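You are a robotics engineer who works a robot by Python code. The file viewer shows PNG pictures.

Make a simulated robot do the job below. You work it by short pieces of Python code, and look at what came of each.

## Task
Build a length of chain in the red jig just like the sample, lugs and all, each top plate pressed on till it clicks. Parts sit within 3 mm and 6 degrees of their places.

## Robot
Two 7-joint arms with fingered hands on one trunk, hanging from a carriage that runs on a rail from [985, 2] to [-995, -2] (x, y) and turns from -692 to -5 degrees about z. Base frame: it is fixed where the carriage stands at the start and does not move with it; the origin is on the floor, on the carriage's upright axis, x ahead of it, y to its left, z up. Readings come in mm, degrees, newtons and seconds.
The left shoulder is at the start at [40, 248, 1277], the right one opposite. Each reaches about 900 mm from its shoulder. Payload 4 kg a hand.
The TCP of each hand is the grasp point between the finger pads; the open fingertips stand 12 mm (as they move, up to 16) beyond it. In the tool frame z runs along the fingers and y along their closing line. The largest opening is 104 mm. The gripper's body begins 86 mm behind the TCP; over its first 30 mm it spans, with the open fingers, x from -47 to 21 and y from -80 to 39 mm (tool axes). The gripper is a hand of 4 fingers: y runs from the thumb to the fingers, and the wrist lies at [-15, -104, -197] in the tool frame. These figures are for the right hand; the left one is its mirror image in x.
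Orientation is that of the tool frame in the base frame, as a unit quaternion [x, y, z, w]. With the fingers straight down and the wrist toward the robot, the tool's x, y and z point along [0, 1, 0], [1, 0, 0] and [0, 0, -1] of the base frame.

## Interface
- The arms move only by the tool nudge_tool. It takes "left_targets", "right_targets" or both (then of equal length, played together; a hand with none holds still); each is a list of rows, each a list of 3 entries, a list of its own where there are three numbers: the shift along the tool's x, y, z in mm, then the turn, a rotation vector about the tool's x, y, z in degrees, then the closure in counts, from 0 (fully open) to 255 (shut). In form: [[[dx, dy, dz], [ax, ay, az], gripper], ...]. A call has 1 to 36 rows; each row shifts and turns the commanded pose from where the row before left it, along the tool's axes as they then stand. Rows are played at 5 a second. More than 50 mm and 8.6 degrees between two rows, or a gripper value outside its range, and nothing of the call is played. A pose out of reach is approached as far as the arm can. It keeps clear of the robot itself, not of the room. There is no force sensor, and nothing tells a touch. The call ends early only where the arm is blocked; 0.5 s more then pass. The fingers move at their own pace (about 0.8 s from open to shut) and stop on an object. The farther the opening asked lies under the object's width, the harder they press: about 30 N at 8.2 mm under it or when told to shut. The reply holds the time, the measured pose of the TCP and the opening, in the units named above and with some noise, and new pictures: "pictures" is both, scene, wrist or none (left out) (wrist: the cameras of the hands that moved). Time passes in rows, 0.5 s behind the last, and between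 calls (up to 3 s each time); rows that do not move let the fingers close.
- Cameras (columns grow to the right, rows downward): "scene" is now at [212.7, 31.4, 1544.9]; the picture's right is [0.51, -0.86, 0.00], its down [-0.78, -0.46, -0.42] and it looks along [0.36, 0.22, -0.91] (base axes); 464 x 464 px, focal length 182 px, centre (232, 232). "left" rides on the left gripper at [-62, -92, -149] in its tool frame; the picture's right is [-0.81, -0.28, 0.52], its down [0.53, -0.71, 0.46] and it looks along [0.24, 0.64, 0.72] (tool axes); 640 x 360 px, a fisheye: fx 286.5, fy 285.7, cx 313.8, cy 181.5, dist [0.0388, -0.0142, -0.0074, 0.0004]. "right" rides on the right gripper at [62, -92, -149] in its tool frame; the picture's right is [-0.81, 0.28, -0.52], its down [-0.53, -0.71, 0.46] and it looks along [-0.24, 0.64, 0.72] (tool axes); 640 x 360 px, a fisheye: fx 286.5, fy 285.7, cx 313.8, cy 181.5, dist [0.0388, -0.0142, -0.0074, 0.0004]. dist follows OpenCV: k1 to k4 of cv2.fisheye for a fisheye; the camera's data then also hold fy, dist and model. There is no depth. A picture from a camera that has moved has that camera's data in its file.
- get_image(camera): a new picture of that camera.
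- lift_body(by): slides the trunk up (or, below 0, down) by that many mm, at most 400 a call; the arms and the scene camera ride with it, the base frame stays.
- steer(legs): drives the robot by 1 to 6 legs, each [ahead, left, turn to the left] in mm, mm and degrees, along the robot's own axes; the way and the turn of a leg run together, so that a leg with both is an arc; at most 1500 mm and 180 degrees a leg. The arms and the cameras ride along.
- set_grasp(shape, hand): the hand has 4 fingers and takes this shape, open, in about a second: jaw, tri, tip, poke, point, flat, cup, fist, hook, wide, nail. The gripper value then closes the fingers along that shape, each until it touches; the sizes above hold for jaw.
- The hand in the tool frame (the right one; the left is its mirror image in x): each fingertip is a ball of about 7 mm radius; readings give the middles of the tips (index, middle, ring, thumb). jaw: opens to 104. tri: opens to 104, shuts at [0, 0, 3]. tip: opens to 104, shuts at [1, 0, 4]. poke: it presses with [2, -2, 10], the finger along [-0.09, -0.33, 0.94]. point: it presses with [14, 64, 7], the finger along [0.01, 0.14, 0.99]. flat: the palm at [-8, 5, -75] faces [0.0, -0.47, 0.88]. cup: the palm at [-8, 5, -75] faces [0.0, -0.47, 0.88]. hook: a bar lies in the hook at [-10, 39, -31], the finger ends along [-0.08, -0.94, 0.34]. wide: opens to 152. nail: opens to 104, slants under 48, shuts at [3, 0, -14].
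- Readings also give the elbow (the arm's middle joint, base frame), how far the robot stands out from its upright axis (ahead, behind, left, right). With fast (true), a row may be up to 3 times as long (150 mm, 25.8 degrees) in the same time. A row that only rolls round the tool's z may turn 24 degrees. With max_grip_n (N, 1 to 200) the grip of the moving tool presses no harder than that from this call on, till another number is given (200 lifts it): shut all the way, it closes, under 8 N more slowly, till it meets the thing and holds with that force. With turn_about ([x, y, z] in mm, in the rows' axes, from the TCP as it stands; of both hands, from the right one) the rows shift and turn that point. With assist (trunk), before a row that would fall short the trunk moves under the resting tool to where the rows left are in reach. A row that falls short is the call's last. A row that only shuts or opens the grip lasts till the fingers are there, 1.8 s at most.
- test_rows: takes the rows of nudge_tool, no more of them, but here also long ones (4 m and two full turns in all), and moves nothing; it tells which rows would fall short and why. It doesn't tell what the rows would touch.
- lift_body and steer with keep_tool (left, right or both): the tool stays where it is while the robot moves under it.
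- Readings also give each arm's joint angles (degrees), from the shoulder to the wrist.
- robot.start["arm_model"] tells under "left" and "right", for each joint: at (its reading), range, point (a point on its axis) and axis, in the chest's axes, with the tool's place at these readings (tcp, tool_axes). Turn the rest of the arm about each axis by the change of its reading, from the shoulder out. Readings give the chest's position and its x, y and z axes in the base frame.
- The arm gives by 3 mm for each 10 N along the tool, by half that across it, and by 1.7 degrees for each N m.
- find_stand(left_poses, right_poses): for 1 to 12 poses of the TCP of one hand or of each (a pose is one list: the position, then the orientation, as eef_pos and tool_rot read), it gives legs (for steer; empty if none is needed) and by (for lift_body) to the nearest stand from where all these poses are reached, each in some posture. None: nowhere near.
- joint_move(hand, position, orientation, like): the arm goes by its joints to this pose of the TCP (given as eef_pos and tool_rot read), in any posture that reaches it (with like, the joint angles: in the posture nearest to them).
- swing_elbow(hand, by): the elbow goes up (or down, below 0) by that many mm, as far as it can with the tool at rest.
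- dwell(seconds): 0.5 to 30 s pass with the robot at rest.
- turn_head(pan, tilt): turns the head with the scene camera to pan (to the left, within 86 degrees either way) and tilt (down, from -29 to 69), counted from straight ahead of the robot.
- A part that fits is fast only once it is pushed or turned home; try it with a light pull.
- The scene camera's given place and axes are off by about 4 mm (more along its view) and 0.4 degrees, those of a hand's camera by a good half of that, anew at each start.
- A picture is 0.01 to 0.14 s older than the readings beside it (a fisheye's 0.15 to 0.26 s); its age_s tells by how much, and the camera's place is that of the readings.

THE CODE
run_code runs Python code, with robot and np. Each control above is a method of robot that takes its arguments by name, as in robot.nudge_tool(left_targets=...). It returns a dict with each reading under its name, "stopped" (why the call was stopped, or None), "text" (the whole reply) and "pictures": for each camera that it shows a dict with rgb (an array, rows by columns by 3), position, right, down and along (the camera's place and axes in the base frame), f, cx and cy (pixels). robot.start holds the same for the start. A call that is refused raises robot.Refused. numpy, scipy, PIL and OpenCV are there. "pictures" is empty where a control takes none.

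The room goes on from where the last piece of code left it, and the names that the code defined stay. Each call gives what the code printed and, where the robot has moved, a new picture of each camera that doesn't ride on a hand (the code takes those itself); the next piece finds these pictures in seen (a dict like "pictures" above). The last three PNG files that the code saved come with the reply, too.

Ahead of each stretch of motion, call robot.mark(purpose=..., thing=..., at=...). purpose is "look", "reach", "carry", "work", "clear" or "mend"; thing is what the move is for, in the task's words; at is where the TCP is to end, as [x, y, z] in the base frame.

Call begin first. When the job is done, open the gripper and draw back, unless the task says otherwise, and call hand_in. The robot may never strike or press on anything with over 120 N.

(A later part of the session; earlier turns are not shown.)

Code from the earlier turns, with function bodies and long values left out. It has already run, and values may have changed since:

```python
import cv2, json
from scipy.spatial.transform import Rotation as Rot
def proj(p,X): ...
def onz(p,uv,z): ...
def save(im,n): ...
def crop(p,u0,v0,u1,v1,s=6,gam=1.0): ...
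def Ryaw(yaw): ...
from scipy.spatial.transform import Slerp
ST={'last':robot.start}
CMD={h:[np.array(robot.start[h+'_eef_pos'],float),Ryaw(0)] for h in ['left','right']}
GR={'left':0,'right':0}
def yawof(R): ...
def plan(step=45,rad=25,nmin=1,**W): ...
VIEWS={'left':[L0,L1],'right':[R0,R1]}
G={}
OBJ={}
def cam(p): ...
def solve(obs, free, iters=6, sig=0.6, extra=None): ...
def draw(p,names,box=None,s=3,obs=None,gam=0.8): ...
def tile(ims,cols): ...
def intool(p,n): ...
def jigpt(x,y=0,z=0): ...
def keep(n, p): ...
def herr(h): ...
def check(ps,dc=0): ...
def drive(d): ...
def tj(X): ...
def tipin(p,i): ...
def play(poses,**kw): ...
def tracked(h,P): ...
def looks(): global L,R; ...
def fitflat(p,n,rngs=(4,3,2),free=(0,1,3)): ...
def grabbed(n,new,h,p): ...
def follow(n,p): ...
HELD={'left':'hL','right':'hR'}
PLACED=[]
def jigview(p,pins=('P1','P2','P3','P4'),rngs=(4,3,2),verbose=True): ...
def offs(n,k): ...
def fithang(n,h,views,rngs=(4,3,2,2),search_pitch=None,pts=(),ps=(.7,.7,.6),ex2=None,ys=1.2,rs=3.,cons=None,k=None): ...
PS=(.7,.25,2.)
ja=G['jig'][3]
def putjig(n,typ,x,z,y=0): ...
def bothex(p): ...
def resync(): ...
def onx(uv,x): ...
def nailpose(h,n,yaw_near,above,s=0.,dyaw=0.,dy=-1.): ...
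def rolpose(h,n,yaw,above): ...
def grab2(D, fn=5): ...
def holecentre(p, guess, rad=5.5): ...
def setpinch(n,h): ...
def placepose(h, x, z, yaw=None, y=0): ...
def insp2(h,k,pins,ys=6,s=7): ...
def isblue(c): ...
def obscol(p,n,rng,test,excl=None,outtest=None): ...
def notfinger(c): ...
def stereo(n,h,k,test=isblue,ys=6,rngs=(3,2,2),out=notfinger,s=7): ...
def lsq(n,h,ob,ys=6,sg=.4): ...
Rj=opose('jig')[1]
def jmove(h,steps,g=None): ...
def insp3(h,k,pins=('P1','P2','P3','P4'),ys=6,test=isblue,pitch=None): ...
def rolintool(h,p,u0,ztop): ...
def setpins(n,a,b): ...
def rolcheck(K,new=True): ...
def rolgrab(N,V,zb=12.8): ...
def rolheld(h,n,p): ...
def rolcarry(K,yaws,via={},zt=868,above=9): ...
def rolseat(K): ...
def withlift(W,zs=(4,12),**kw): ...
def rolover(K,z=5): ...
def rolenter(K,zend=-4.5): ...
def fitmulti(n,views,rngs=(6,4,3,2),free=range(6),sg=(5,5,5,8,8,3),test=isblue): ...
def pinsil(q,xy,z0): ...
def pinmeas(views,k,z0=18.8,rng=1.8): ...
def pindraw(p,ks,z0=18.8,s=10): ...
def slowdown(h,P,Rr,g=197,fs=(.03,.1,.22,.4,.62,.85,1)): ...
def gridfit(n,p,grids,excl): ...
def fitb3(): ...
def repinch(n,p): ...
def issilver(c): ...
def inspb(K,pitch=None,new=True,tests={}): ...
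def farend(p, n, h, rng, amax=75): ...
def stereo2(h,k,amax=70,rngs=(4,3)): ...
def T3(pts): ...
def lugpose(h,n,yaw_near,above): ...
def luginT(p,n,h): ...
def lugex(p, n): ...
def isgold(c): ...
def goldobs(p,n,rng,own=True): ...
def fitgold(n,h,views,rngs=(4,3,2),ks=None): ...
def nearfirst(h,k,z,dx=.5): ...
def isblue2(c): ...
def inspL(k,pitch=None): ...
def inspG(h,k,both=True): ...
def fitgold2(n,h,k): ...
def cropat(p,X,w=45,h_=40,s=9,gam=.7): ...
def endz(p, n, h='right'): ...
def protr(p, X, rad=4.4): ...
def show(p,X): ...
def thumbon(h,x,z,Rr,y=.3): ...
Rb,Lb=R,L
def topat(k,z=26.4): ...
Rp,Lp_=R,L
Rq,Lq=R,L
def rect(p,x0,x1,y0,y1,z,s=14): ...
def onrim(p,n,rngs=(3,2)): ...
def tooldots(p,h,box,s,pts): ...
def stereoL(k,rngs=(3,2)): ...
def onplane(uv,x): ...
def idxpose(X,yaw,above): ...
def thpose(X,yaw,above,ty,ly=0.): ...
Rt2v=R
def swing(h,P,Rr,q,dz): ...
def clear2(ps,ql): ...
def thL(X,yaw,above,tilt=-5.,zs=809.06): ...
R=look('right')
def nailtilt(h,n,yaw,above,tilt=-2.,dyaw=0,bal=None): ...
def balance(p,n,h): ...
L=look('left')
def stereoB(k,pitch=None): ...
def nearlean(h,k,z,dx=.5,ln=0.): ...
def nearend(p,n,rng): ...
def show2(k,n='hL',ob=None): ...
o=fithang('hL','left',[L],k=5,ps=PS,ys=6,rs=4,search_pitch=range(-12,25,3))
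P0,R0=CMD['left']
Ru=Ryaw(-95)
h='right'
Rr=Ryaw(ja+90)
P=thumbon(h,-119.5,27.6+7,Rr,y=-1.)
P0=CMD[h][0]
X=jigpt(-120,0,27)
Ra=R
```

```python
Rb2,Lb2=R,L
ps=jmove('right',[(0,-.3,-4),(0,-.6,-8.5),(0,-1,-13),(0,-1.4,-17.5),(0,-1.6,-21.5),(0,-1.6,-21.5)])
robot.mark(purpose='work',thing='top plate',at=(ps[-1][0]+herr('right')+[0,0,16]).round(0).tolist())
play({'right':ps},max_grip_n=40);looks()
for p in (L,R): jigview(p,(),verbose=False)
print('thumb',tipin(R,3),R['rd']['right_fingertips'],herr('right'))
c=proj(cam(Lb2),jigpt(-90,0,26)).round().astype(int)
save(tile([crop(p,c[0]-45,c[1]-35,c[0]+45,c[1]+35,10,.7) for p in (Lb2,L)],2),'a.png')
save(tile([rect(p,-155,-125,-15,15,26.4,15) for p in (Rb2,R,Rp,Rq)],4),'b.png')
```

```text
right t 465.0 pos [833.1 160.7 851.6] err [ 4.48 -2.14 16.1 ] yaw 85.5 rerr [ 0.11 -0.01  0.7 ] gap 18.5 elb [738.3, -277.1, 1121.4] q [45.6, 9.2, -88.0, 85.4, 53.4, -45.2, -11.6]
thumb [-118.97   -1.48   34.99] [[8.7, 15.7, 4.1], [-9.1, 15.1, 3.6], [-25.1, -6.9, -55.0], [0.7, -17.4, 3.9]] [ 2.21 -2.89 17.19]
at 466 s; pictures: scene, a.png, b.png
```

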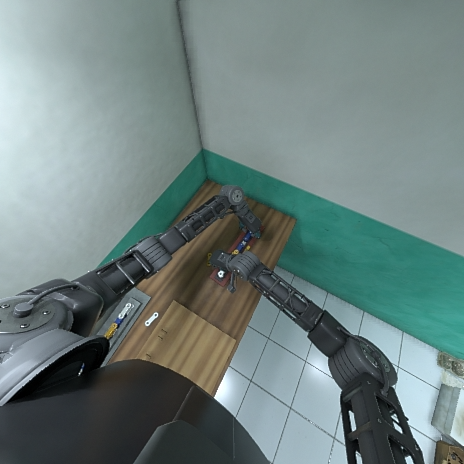

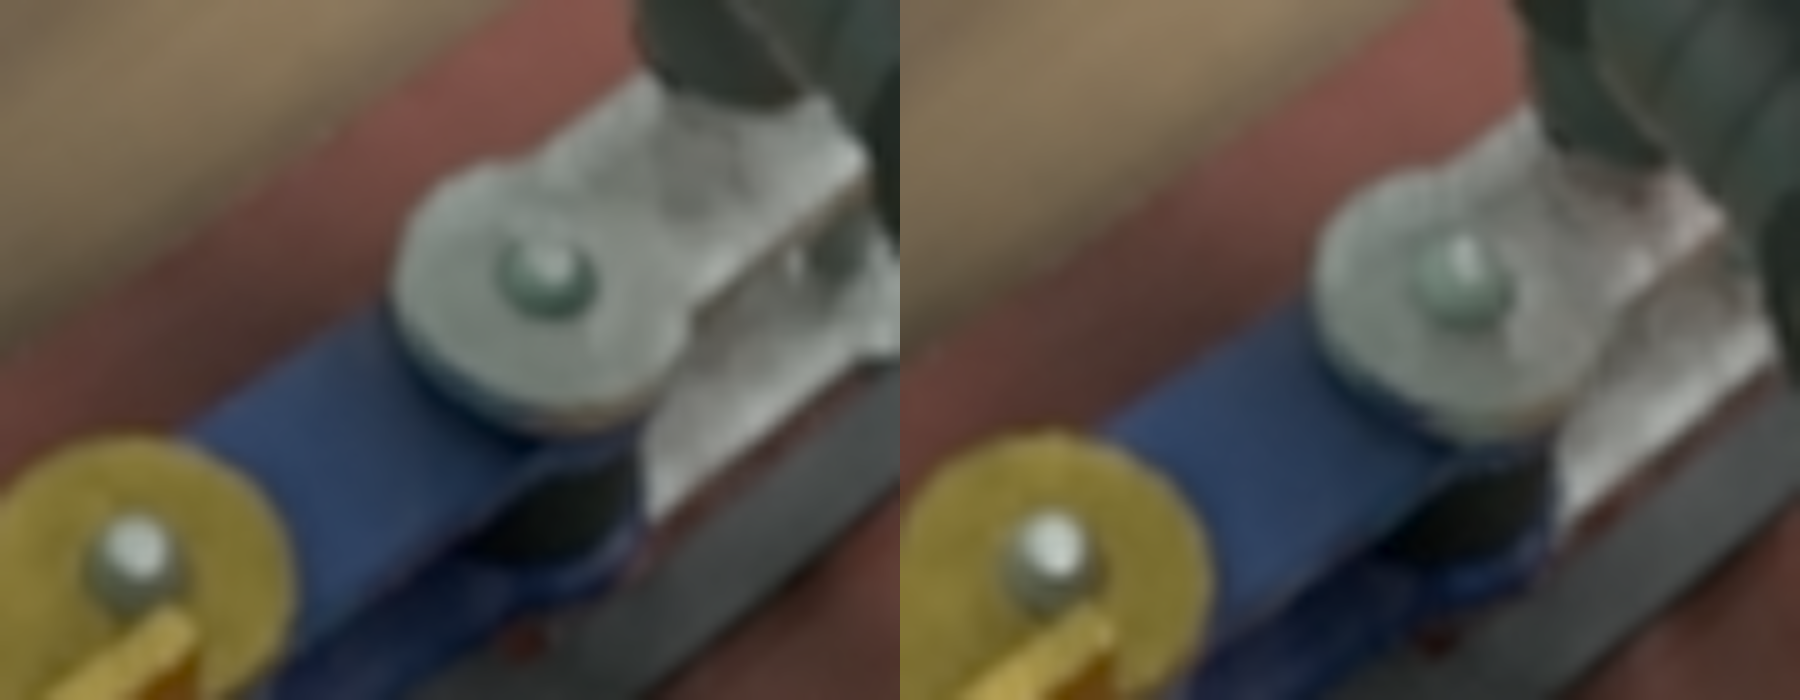

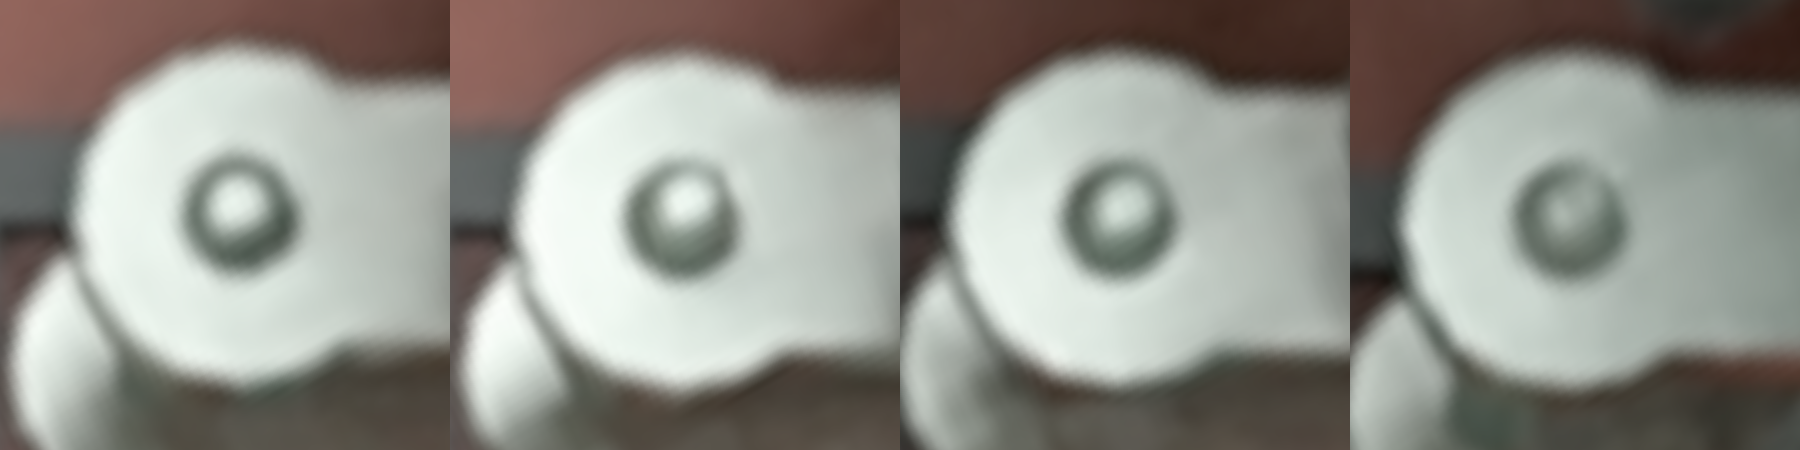

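```python
def panel(p,X,lab):
    im,sh=protr(p,X);im=im.copy()
    for k in(0,1,2,3): cv2.circle(im,(int(140+20*k*sh[0]),int(140-20*k*sh[1])),2,(255,0,255),-1)
    cv2.putText(im,lab,(4,16),0,.55,(255,0,0),1);return im
V=VIEWS['right'];ims=[panel(Rb2,topat(0,27.8),'T1 p0 loose'),panel(Rp,topat(0,27),'T1 p0 1st press'),panel(R,topat(0,26),'T1 p0 now'),panel(V[110],topat(2,27.8),'T2 p2 loose'),panel(V[111],topat(2,26.5),'T2 p2 27N'),panel(V[112],topat(2,26),'T2 p2 49N'),
 panel(V[115],topat(2,26),'T2 p2 after'),panel(R,topat(2,26),'T2 p2 now'),panel(R,topat(3,26),'T2 p3 now'),panel(Lb2,topat(1,27.8),'T1 p1 loose'),panel(L,topat(1,26),'T1 p1 now'),panel(L,topat(2,26),'T2 p2 now L'),panel(L,topat(3,26),'T2 p3 now L')]
q=cam(Rt2v);sp=[(716,274),(826,326),(598,219),(476,170),(355,119)]
for uv in sp:
    X_=onz(q,np.array(uv)/2.5-.3,850);ims.append(panel(Rt2v,X_,'sample'))
save(tile(ims,6),'a.png')
```

```text
at 466 s; pictures: a.png
```

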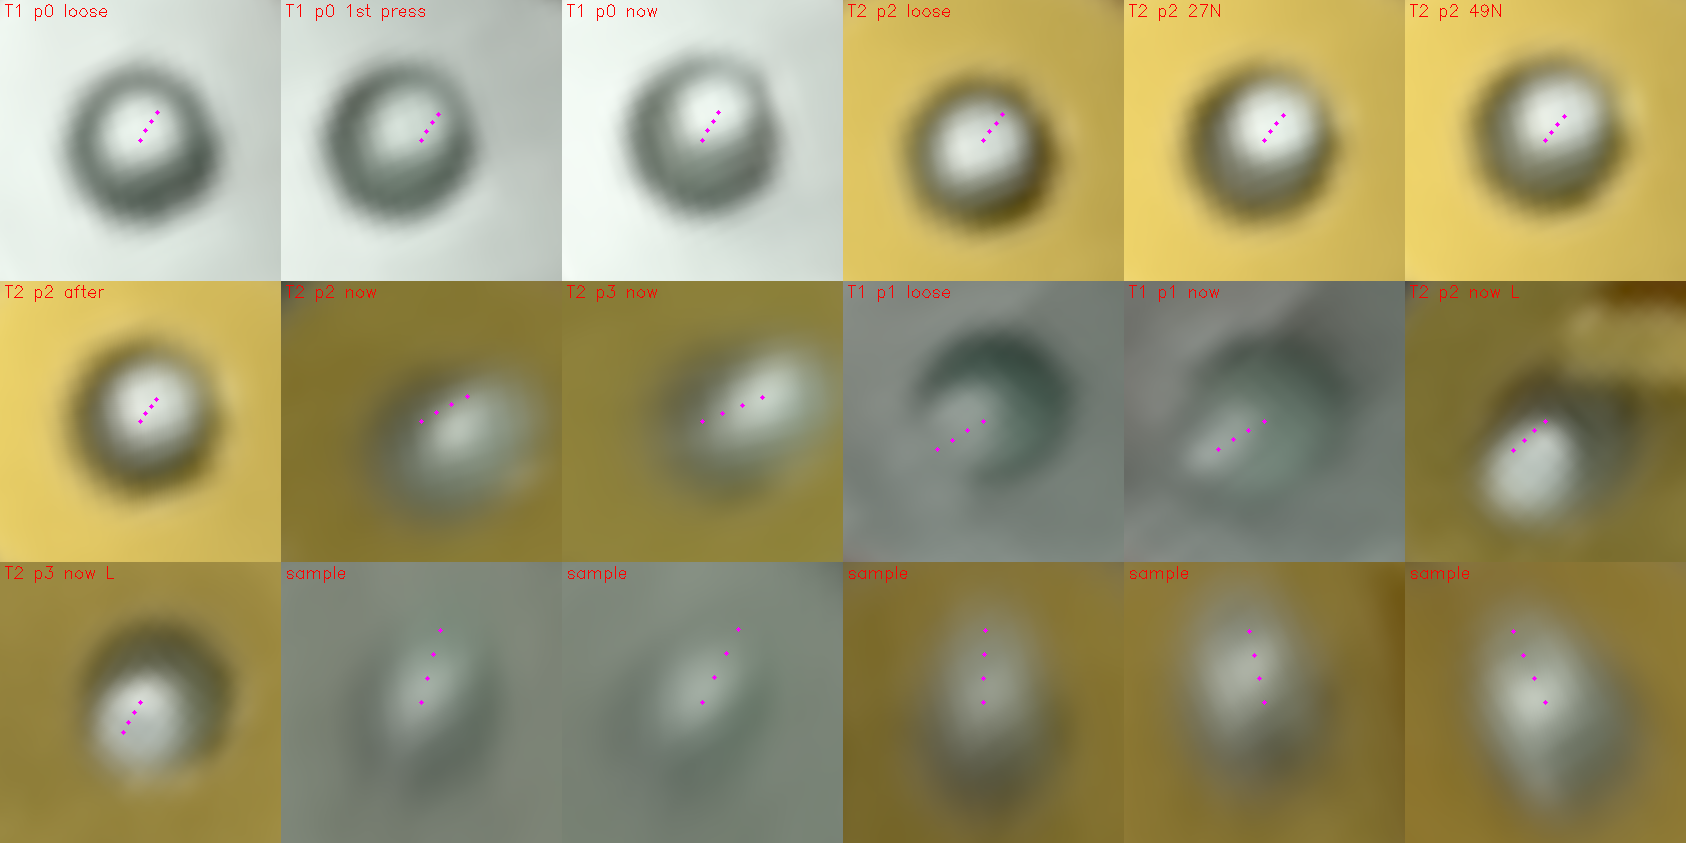

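```python
Rp2,Lp2=R,L
P0,R0=CMD['right']
rows=[((0,0,11),215),((0,0,19),208),((0,-6,22),190),((0,-13,20),190),((0,-13.8,13),190),((0,-13.8,8),190)]
ps=[(P0+Rj@np.array(d,float),R0,g) for d,g in rows]
robot.mark(purpose='work',thing='top plate',at=(ps[-1][0]+[0,-5,2]).round(0).tolist())
play({'right':ps},max_grip_n=30);looks()
for p in (L,R): jigview(p,(),verbose=False)
print([tipin(R,i) for i in (0,1,3)],herr('right'))
save(tile([cropat(R,X,70,50,6),crop(L,c[0]-70,max(0,c[1]-50),c[0]+70,c[1]+50,6,.7)],2),'a.png')
save(tile([panel(Rp2,topat(0,26),'pressed'),panel(R,topat(0,26),'released'),panel(Lp2,topat(1,26),'pressed'),panel(L,topat(1,26),'released')],4),'b.png')
```

```text
right t 467.2 pos [829.3 142.9 846.5] err [ 1.93 -6.19  3.  ] yaw 85.4 rerr [ 0.56 -0.25  0.58] gap 26.9 elb [734.1, -292.4, 1118.6] q [44.8, 12.2, -87.9, 87.6, 53.4, -44.2, -12.6]
[array([-128.16,   18.59,   28.85]), array([-109.87,   19.72,   28.13]), array([-118.57,  -22.01,   30.11])] [ 1.58 -6.    2.87]
at 468 s; pictures: scene, a.png, b.png
```

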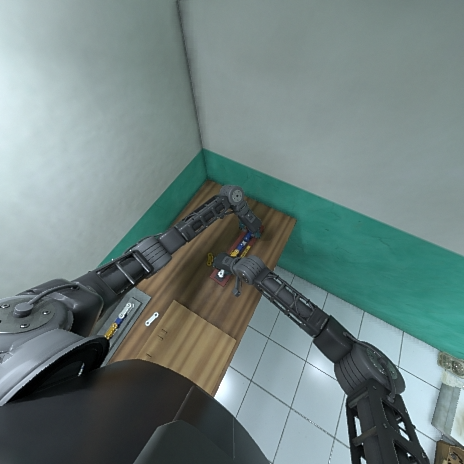

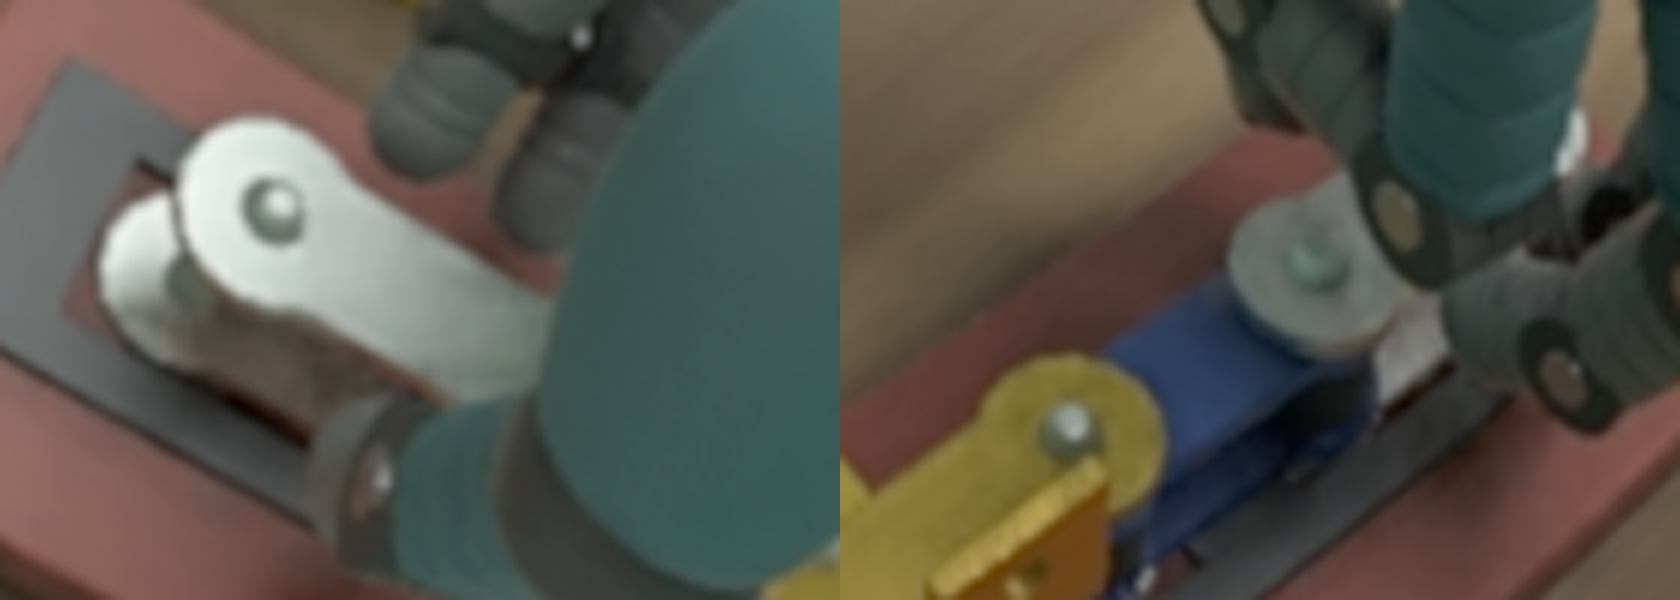

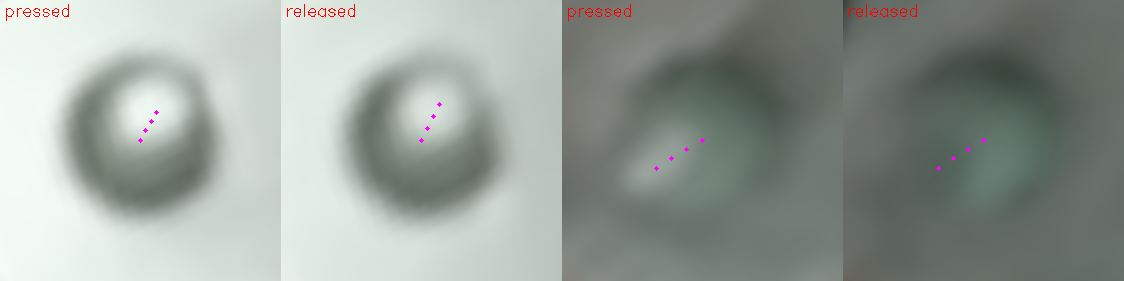

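```python
Rq2,Lq2=R,L
P0,R0=CMD['right'];d=Rj@np.array([-.7,1.5,-1.6])
play({'right':[(P0+d,R0,190),(P0+d,R0,255)]},max_grip_n=5);looks();looks();Rs2,Ls2=R,L
for p in (L,R): jigview(p,(),verbose=False)
print([tipin(R,i) for i in (0,1,3)],herr('right'),R['rd']['right_finger_gap'])
save(tile([cropat(R,X,70,50,6),crop(L,c[0]-70,max(0,c[1]-50),c[0]+70,c[1]+50,6,.7)],2),'a.png')
```

```text
right t 468.9 pos [829.8 146.7 844.9] err [ 2.99 -3.95  3.  ] yaw 85.4 rerr [ 0.56 -0.25  0.58] gap 13.2 elb [733.5, -289.2, 1118.2] q [44.7, 11.8, -88.0, 87.0, 53.3, -44.0, -12.7]
[array([-127.06,   12.62,   26.64]), array([-110.06,   12.82,   27.32]), array([-119.12,  -15.2 ,   27.62])] [ 2.04 -5.43  2.64] 12.6
at 470 s; pictures: scene, a.png
```

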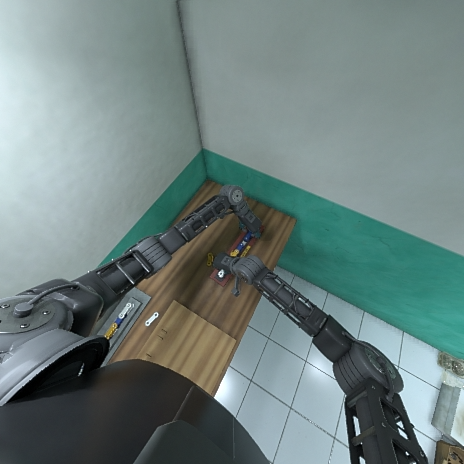

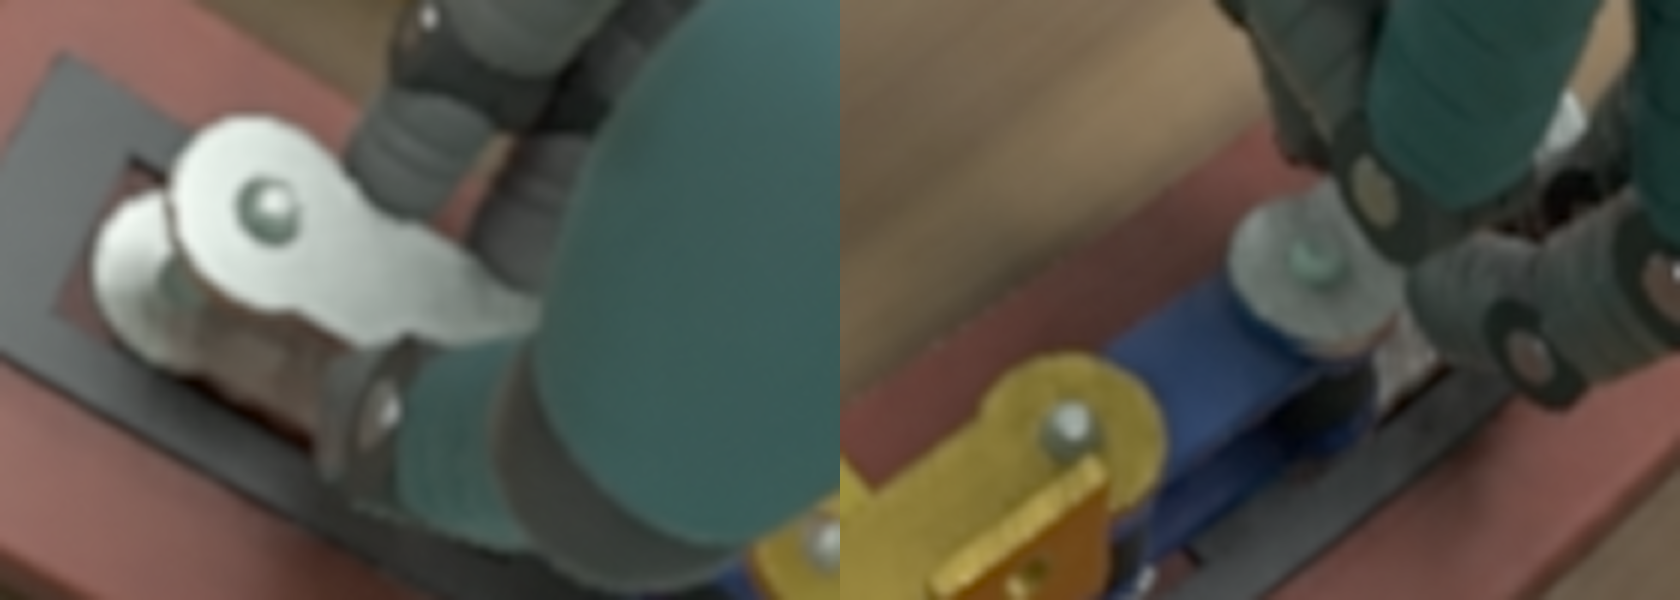

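```python
play({'right':jmove('right',[(0,0,1.5),(0,0,3)],255)},max_grip_n=5);looks()
for p in (L,R): jigview(p,(),verbose=False)
print([tipin(R,i) for i in (0,1,3)],herr('right'),R['rd']['right_finger_gap'])
c=proj(cam(Ls2),jigpt(-92,0,20)).round().astype(int)
save(tile([crop(p,c[0]-45,c[1]-35,c[0]+45,c[1]+35,10,.7) for p in (Ls2,L)]+[cropat(p,jigpt(-135,0,14),45,35,10) for p in (Rs2,R)],2),'a.png')
save(tile([panel(Rs2,topat(0,26),'before'),panel(R,topat(0,28),'pulled'),panel(Ls2,topat(1,26),'before'),panel(L,topat(1,28),'pulled')],4),'b.png')
```

```text
right t 470.7 pos [829.2 146.7 847.1] err [ 2.39 -3.95  2.2 ] yaw 85.4 rerr [ 0.56 -0.25  0.58] gap 12.7 elb [734.9, -292.0, 1115.9] q [44.7, 11.8, -87.9, 87.3, 53.1, -44.3, -12.3]
[array([-127.86,   13.33,   29.05]), array([-110.87,   13.53,   29.72]), array([-119.94,  -14.49,   30.07])] [ 1.3  -4.64  2.06] 12.7
at 471 s; pictures: scene, a.png, b.png
```

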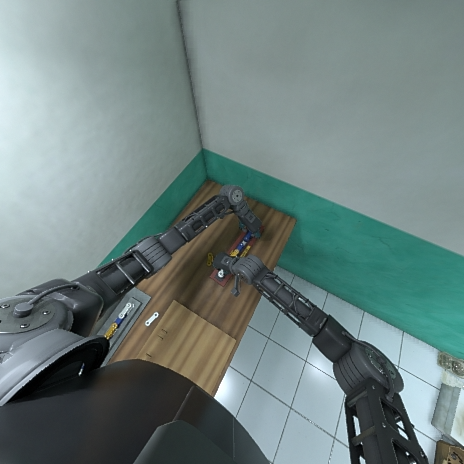

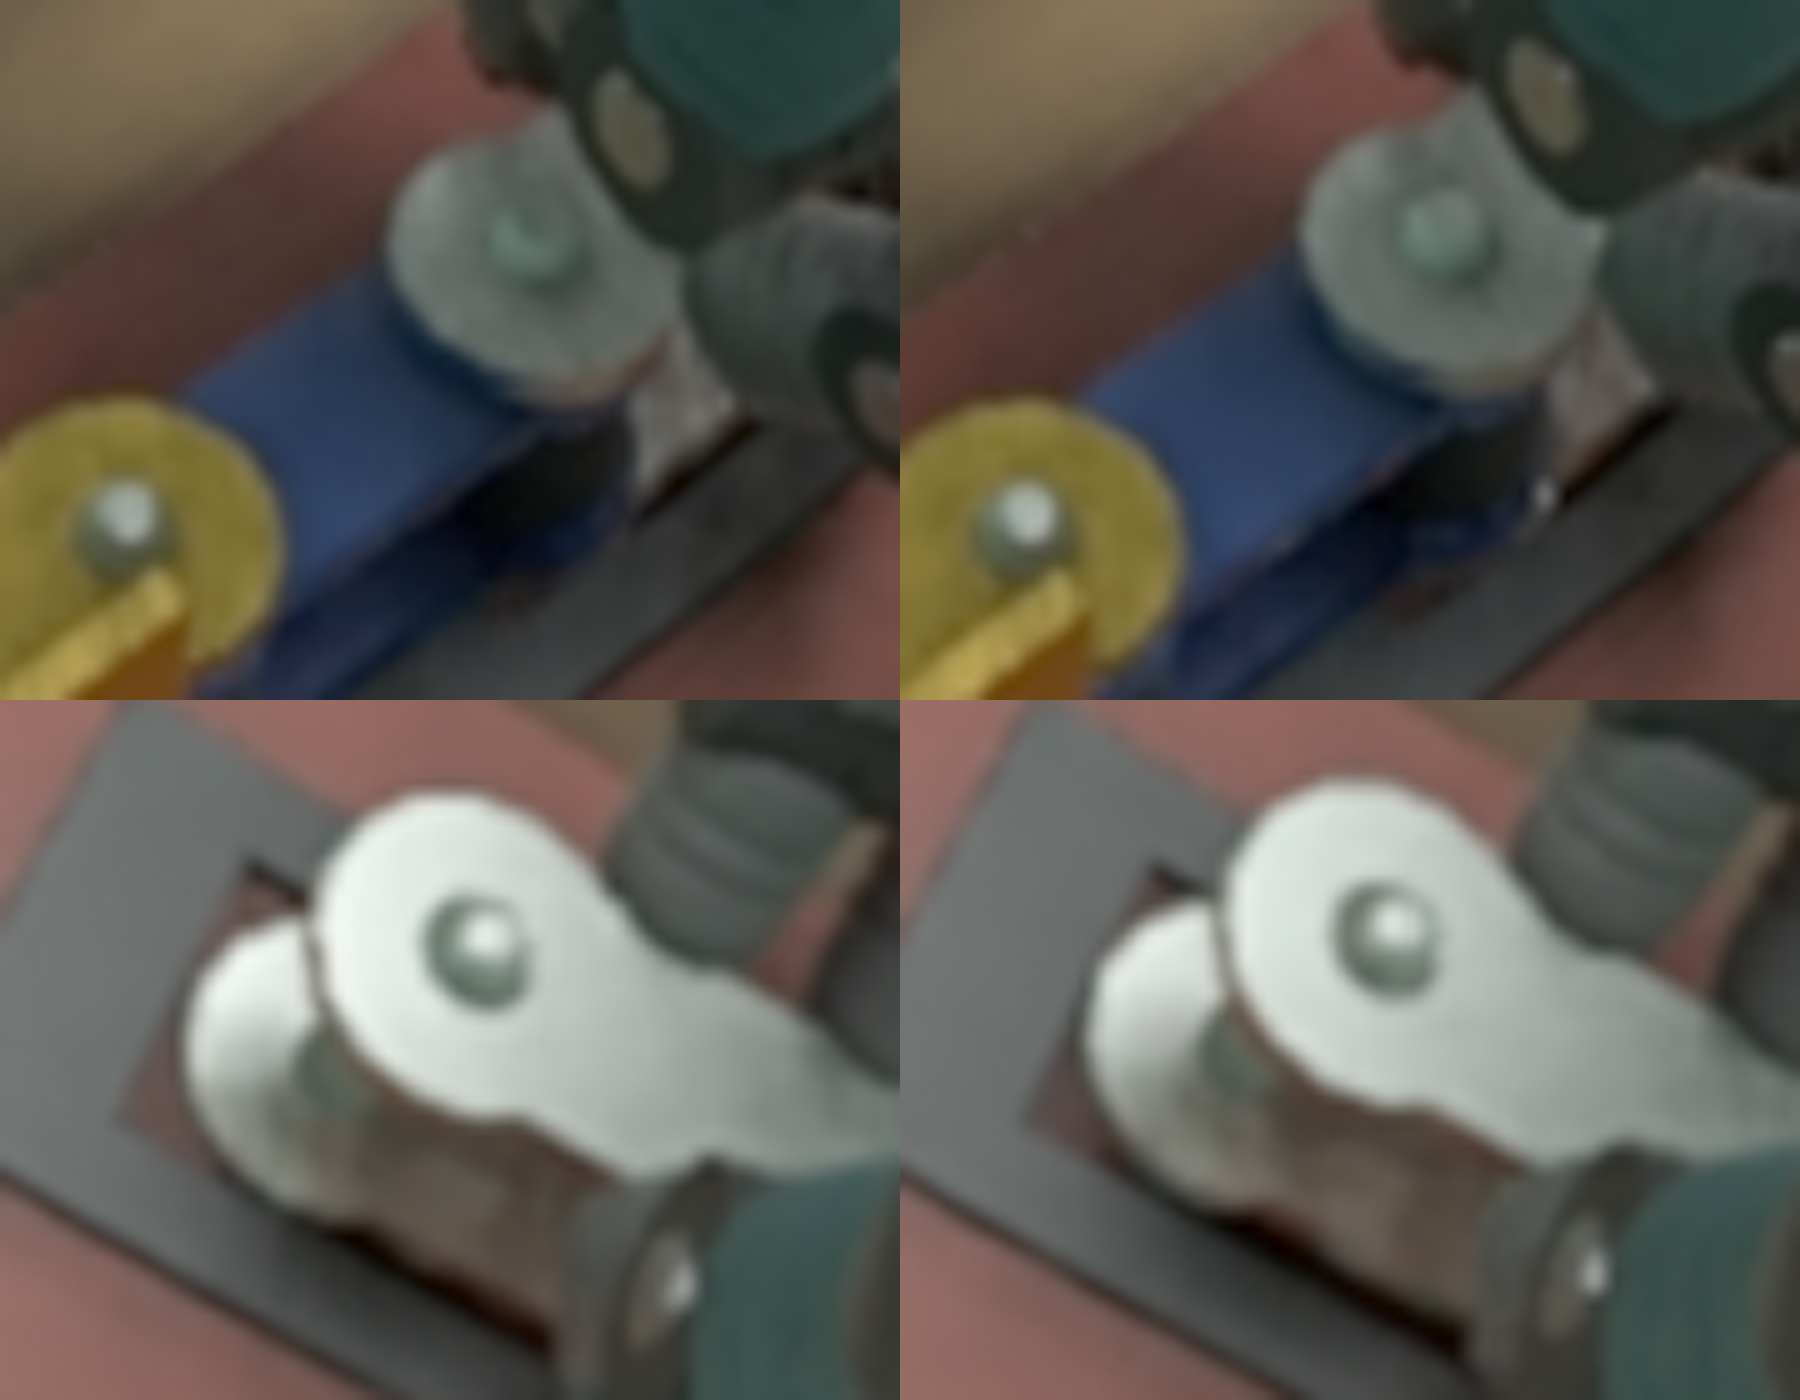

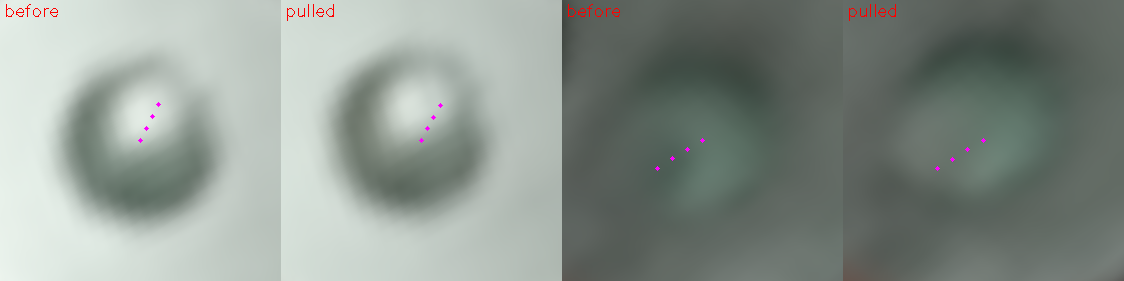

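```python
P0,R0=CMD['right']
robot.mark(purpose='clear',thing='top plate',at=(P0+herr('right')+[0,0,22]).round(0).tolist())
play({'right':[(P0+[0,0,-2],R0,255),(P0+[0,0,-3.6],R0,255),(P0+[0,0,-3.6],R0,200),(P0+[0,0,-3.6],R0,190),(P0+[0,0,6],R0,190),(P0+[0,2,20],R0,190)]},max_grip_n=5)
robot.mark(purpose='reach',thing='gold top plate',at=[853,218,850])
drive(42);looks()
for p in (L,R): jigview(p,(),verbose=True)
o=fitflat(R,'g2',(5,3,2))
putjig('T1','top',-119.5,24.1,.2)
save(tile([crop(R,60,60,380,340,3,.8),draw(R,['g2'],None,8,[o])],2),'a.png')
Pl=jigpt(190,0,40)-herr('left');Pg,Rg=lugpose('right','g2',116,24);Pg=tracked('right',Pg);print(Pl,Pg,yawof(Rg))
ps=plan(step=30,rad=15,nmin=7,left=[(Pl,Ryaw(-96),197)],right=[(np.array([Pg[0],Pg[1]-15,CMD['right'][0][2]]),Ryaw(108),190),(Pg,Rg,190)]);check(ps)
check({'left':ps['left']+[ps['left'][-1]],'right':ps['right']+[(Pg-[0,0,24],Rg,190)]})
```

```text
right t 473.6 pos [830.2 146.9 866.5] err [ 3.39 -5.75  1.6 ] yaw 85.3 rerr [ 0.56 -0.25  0.47] gap 25.4 elb [737.7, -294.8, 1120.4] q [45.8, 12.5, -86.9, 90.2, 53.2, -46.7, -10.8]
chest [514.2, 0.9, 1346.4] [614.0, 94.0, 395.0, 349.0]
left t 474.9 pos [1065.5  124.9  861.1] err [-1.63  0.   -1.63] yaw -94.9 rerr [-0.13 -0.45  0.01] gap 24.0 elb [751.5, 316.3, 1088.0] q [30.8, 15.4, -25.2, 65.7, 61.5, -82.1, -80.9]
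right t 474.9 pos [869.7 148.3 866.8] err [ 2.96 -4.8   1.9 ] yaw 85.4 rerr [ 0.56 -0.25  0.53] gap 25.4 elb [781.0, -294.7, 1125.8] q [45.9, 12.4, -86.9, 90.3, 53.1, -46.7, -10.7]
v_left154 [ 0.18 -1.61  1.08 -0.05  0.    0.01] sd [0.45 0.45 0.81] {'jig': (58, 0.07)}
v_right159 [-0.45 -0.42 -0.61 -0.01  0.03  0.01] sd [0.37 0.43 0.48] {'jig': (69, 0.07)}
g2 [846.88 231.67   0.   205.98   0.     0.  ] 79 0.19
[1137.65  115.07  854.93] [848.54 225.07 838.82] 115.97506898050183
left q [  55.    2.  -27.   19.   62.  -76. -100.] elb [838.0, 245.0, 1185.0] max elbow y 309.0 ikerr 0.0
right q [ 47.  -6. -87.  63.  79. -53. -56.] elb [789.0, -181.0, 1129.0] max elbow y -181.0 ikerr 0.0
rows 7 clear [78. 70. 62. 52. 45. 44. 48.]
every row is in reach
left q [  55.    2.  -27.   19.   62.  -76. -100.] elb [838.0, 245.0, 1185.0] max elbow y 309.0 ikerr 0.0
right q [ 45.  -8. -88.  58.  79. -52. -60.] elb [780.0, -172.0, 1123.0] max elbow y -172.0 ikerr 0.0
rows 8 clear [78. 70. 62. 52. 45. 44. 48. 65.]
every row is in reach
at 475 s; pictures: scene, a.png
```

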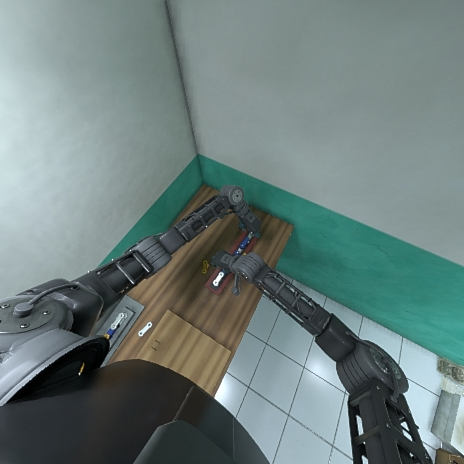

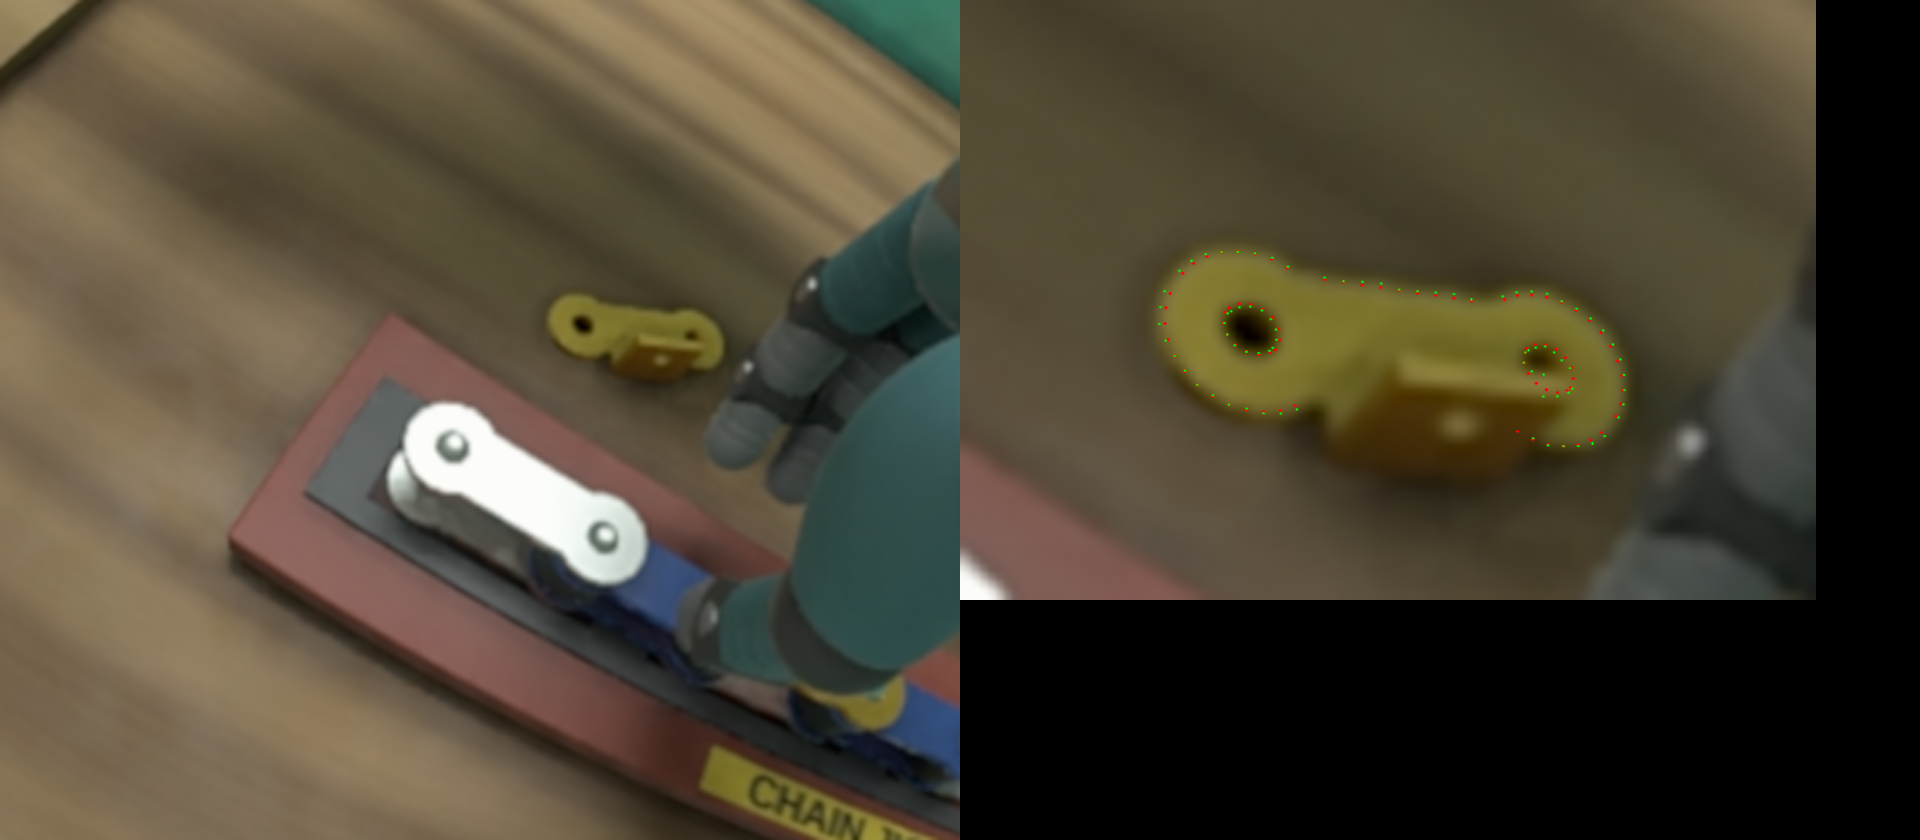

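```python
Pl=jigpt(184,0,40)-herr('left');Pg,Rg=lugpose('right','g2',116,9);Pg=tracked('right',Pg)
ps=plan(step=26,rad=15,nmin=7,left=[(Pl,Ryaw(-96),197)],right=[(np.array([Pg[0],Pg[1]-12,CMD['right'][0][2]-2]),Ryaw(112),190),(Pg+[0,0,18],Rg,190),(Pg,Rg,190)]);check(ps)
robot.mark(purpose='reach',thing='gold top plate',at=(Pg+herr('right')-[0,0,9]).round(0).tolist())
r=play(ps,max_grip_n=5);print(r['stands out']);looks()
for rng in (4,3,2):
    o=goldobs(R,'g2',rng);solve([o],{'g2':([0,1,3],None,3)},2)
print(G['g2'],'lug in tool',luginT(R,'g2','right'),intool(R,'g2')[1],R['rd']['right_fingertips'])
save(draw(R,['g2'],[220,130,400,310],5,[o]),'a.png')
```

```text
left q [ 51.   4. -27.  27.  62. -77. -96.] elb [826.0, 257.0, 1165.0] max elbow y 309.0 ikerr 0.0
right q [ 46.  -7. -88.  60.  79. -52. -58.] elb [783.0, -175.0, 1125.0] max elbow y -175.0 ikerr 0.0
rows 7 clear [78. 69. 61. 50. 40. 41. 52.]
every row is in reach
left t 477.3 pos [1130.4  115.7  854.5] err [-1.28  0.09 -0.43] yaw -95.8 rerr [-0.13 -0.22  0.16] gap 24.0 elb [824.3, 266.2, 1148.4] q [47.7, 6.6, -26.1, 34.2, 61.7, -78.0, -93.7]
right t 477.3 pos [850.4 219.4 824.7] err [ 1.86 -5.67  0.88] yaw 116.6 rerr [ 0.5  -0.12  0.62] gap 25.4 elb [780.2, -177.8, 1127.6] q [46.3, -7.8, -88.5, 60.0, 80.9, -52.4, -60.6]
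[675.0, 94.0, 342.0, 312.0]
[847.48 231.76   0.   206.56   0.     0.  ] lug in tool [-1.79  0.64 11.18] -0.10179767263804251 [[8.4, 20.4, 3.6], [-8.2, 20.0, 3.8], [-25.1, -6.7, -54.8], [-0.6, -21.2, 3.5]]
at 478 s; pictures: scene, a.png
```

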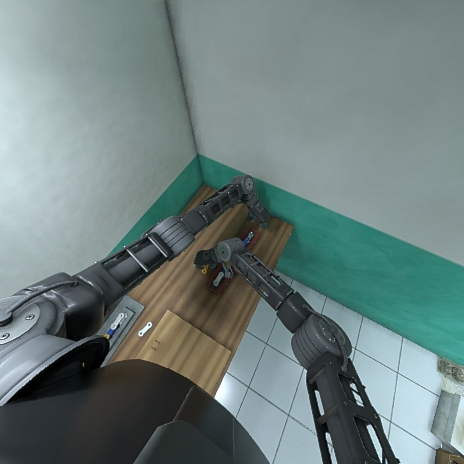

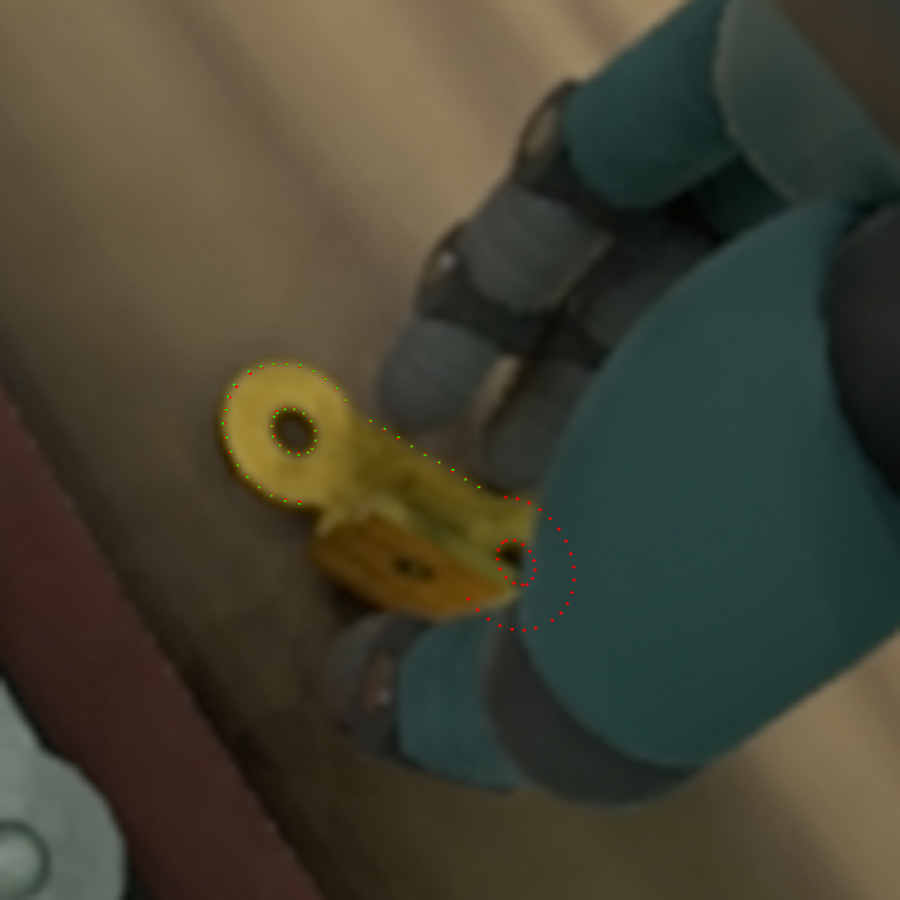

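```python
Rpre=R
grab2({'right':([-1.8,.5,7.9],0.)})
grabbed('g2','hR','right',R)
for rng in (5,3,2):
    o=goldobs(R,'hR',rng);solve([o],{'hR':([0,1,3],None,4)},2)
keep('hR',R);HELD['right']='hR';OBJ['hR']['pinch']=None
print(G['hR'],'lug in tool',luginT(R,'hR','right'),intool(R,'hR')[1],R['rd']['right_fingertips'],R['rd']['right_finger_gap'])
save(tile([crop(Rpre,220,130,400,310,5,.8),draw(R,['hR'],[220,130,400,310],5,[o])],2),'a.png')
```

```text
right t 480.0 pos [853.5 220.6 817.3] err [ 3.56 -5.71  1.38] yaw 116.6 rerr [ 0.52 -0.23  0.62] gap 0.0 elb [778.2, -172.4, 1129.3] q [45.7, -8.9, -88.2, 57.4, 81.3, -52.0, -62.4]
[(0.0, [[9.7, 3.9, 3.3], [-9.0, 5.8, 4.0], [-25.0, -7.1, -63.3], [0.7, -8.9, 3.0]])]
[ 845.63  232.66  800.   -150.13    0.      0.  ] lug in tool [-0.03 -0.55  4.4 ] -3.3382843896691696 [[9.7, 3.9, 3.3], [-9.0, 5.8, 4.0], [-25.0, -7.1, -63.3], [0.7, -8.9, 3.0]] 0.0
at 481 s; pictures: scene, a.png
```

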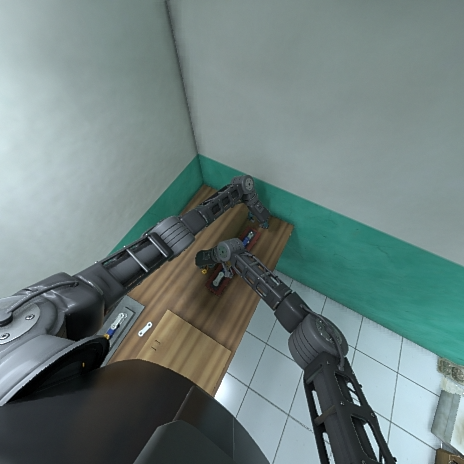

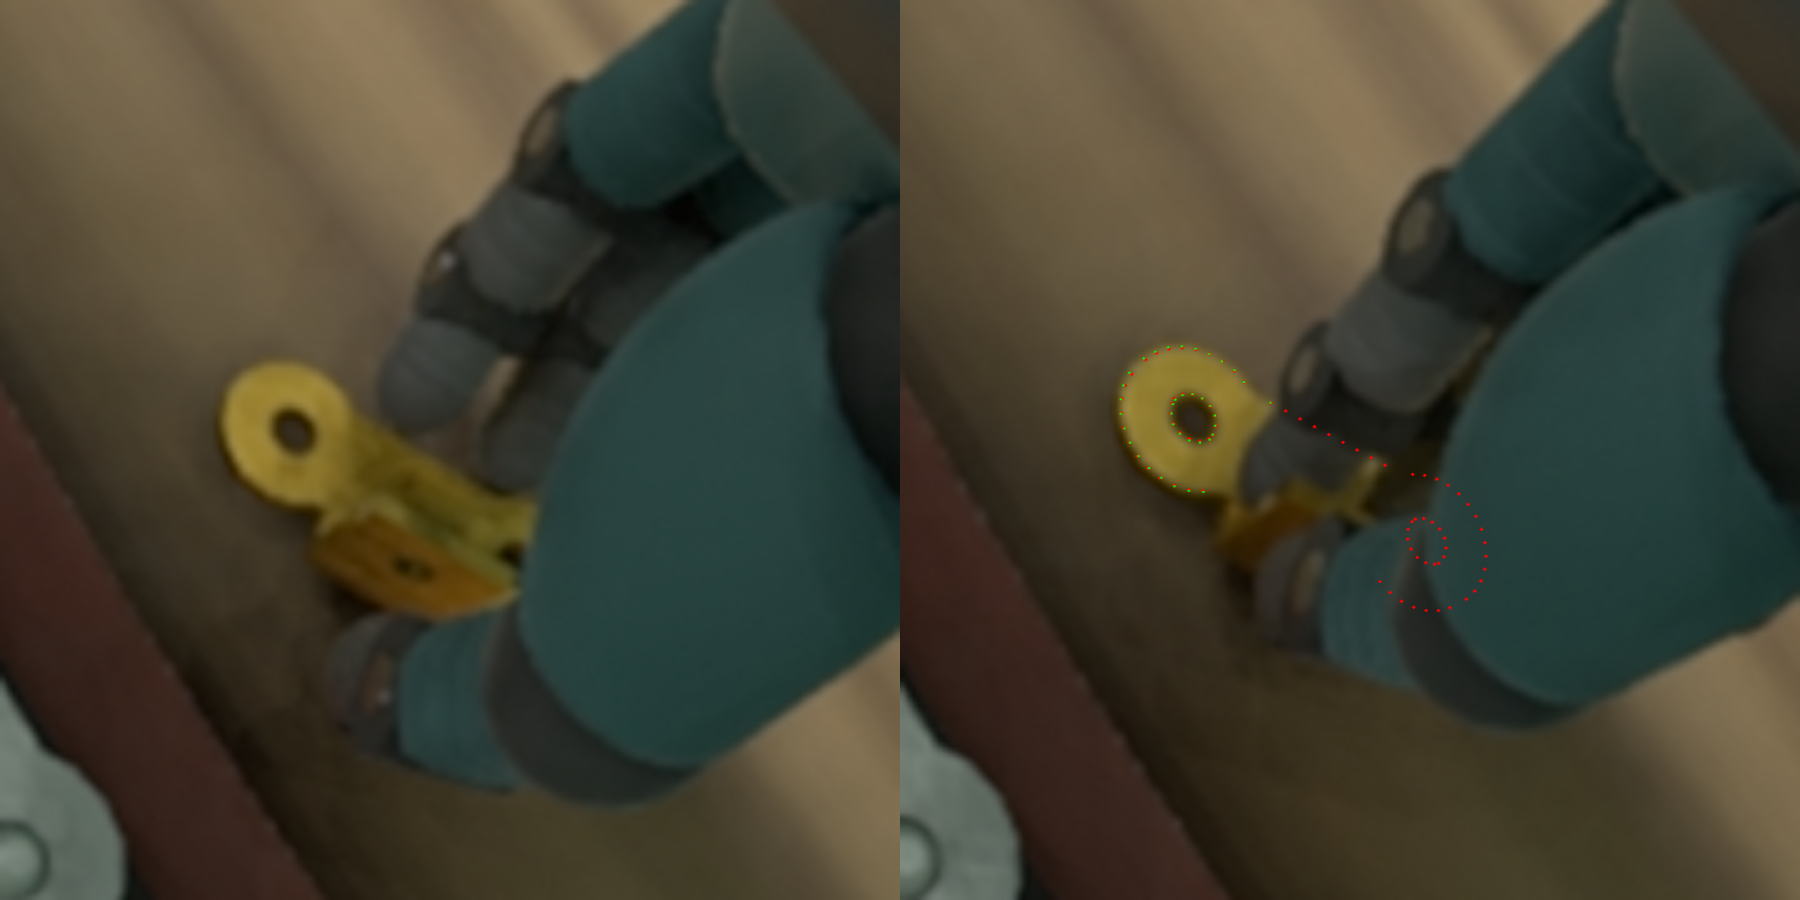

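```python
h='right';P,Rr=placepose(h,39.8,37.5,y=0);print(yawof(Rr),(Rj.T@Rr@OBJ['hR']['tool'][1][:,1]).round(2));P=tracked(h,P)
P0,R0=CMD[h]
ps=withlift({h:[(P0+[8,0,42],Ryaw(110),255),(np.array([P[0]-28,P[1]+62,P[2]+9]),Ryaw(90),255),(P+[0,0,9],Rr,255),(P,Rr,255)]},step=30,rad=25);check(ps)
print([tj(p[0]+herr(h)).round(0).tolist() for p in ps[h]])
```

```text
81.49309559706676 [ 0.   -1.    0.01]
left q [ 51.   4. -27.  27.  62. -77. -96.] elb [825.0, 256.0, 1165.0] max elbow y 256.0 ikerr 0.0
right q [ 51.  11. -82.  74.  68. -45. -25.] elb [809.0, -280.0, 1145.0] max elbow y -172.0 ikerr 0.0
rows 11 clear [53. 47. 40. 37. 39. 41. 43. 47. 51. 54. 53.]
every row is in reach
[[-104.0, 80.0, 9.0], [-104.0, 80.0, 17.0], [-101.0, 80.0, 31.0], [-85.0, 76.0, 47.0], [-60.0, 68.0, 53.0], [-34.0, 60.0, 58.0], [-9.0, 50.0, 62.0], [11.0, 34.0, 65.0], [26.0, 10.0, 65.0], [37.0, -10.0, 64.0], [39.0, -13.0, 56.0]]
at 481 s; pictures: scene
```

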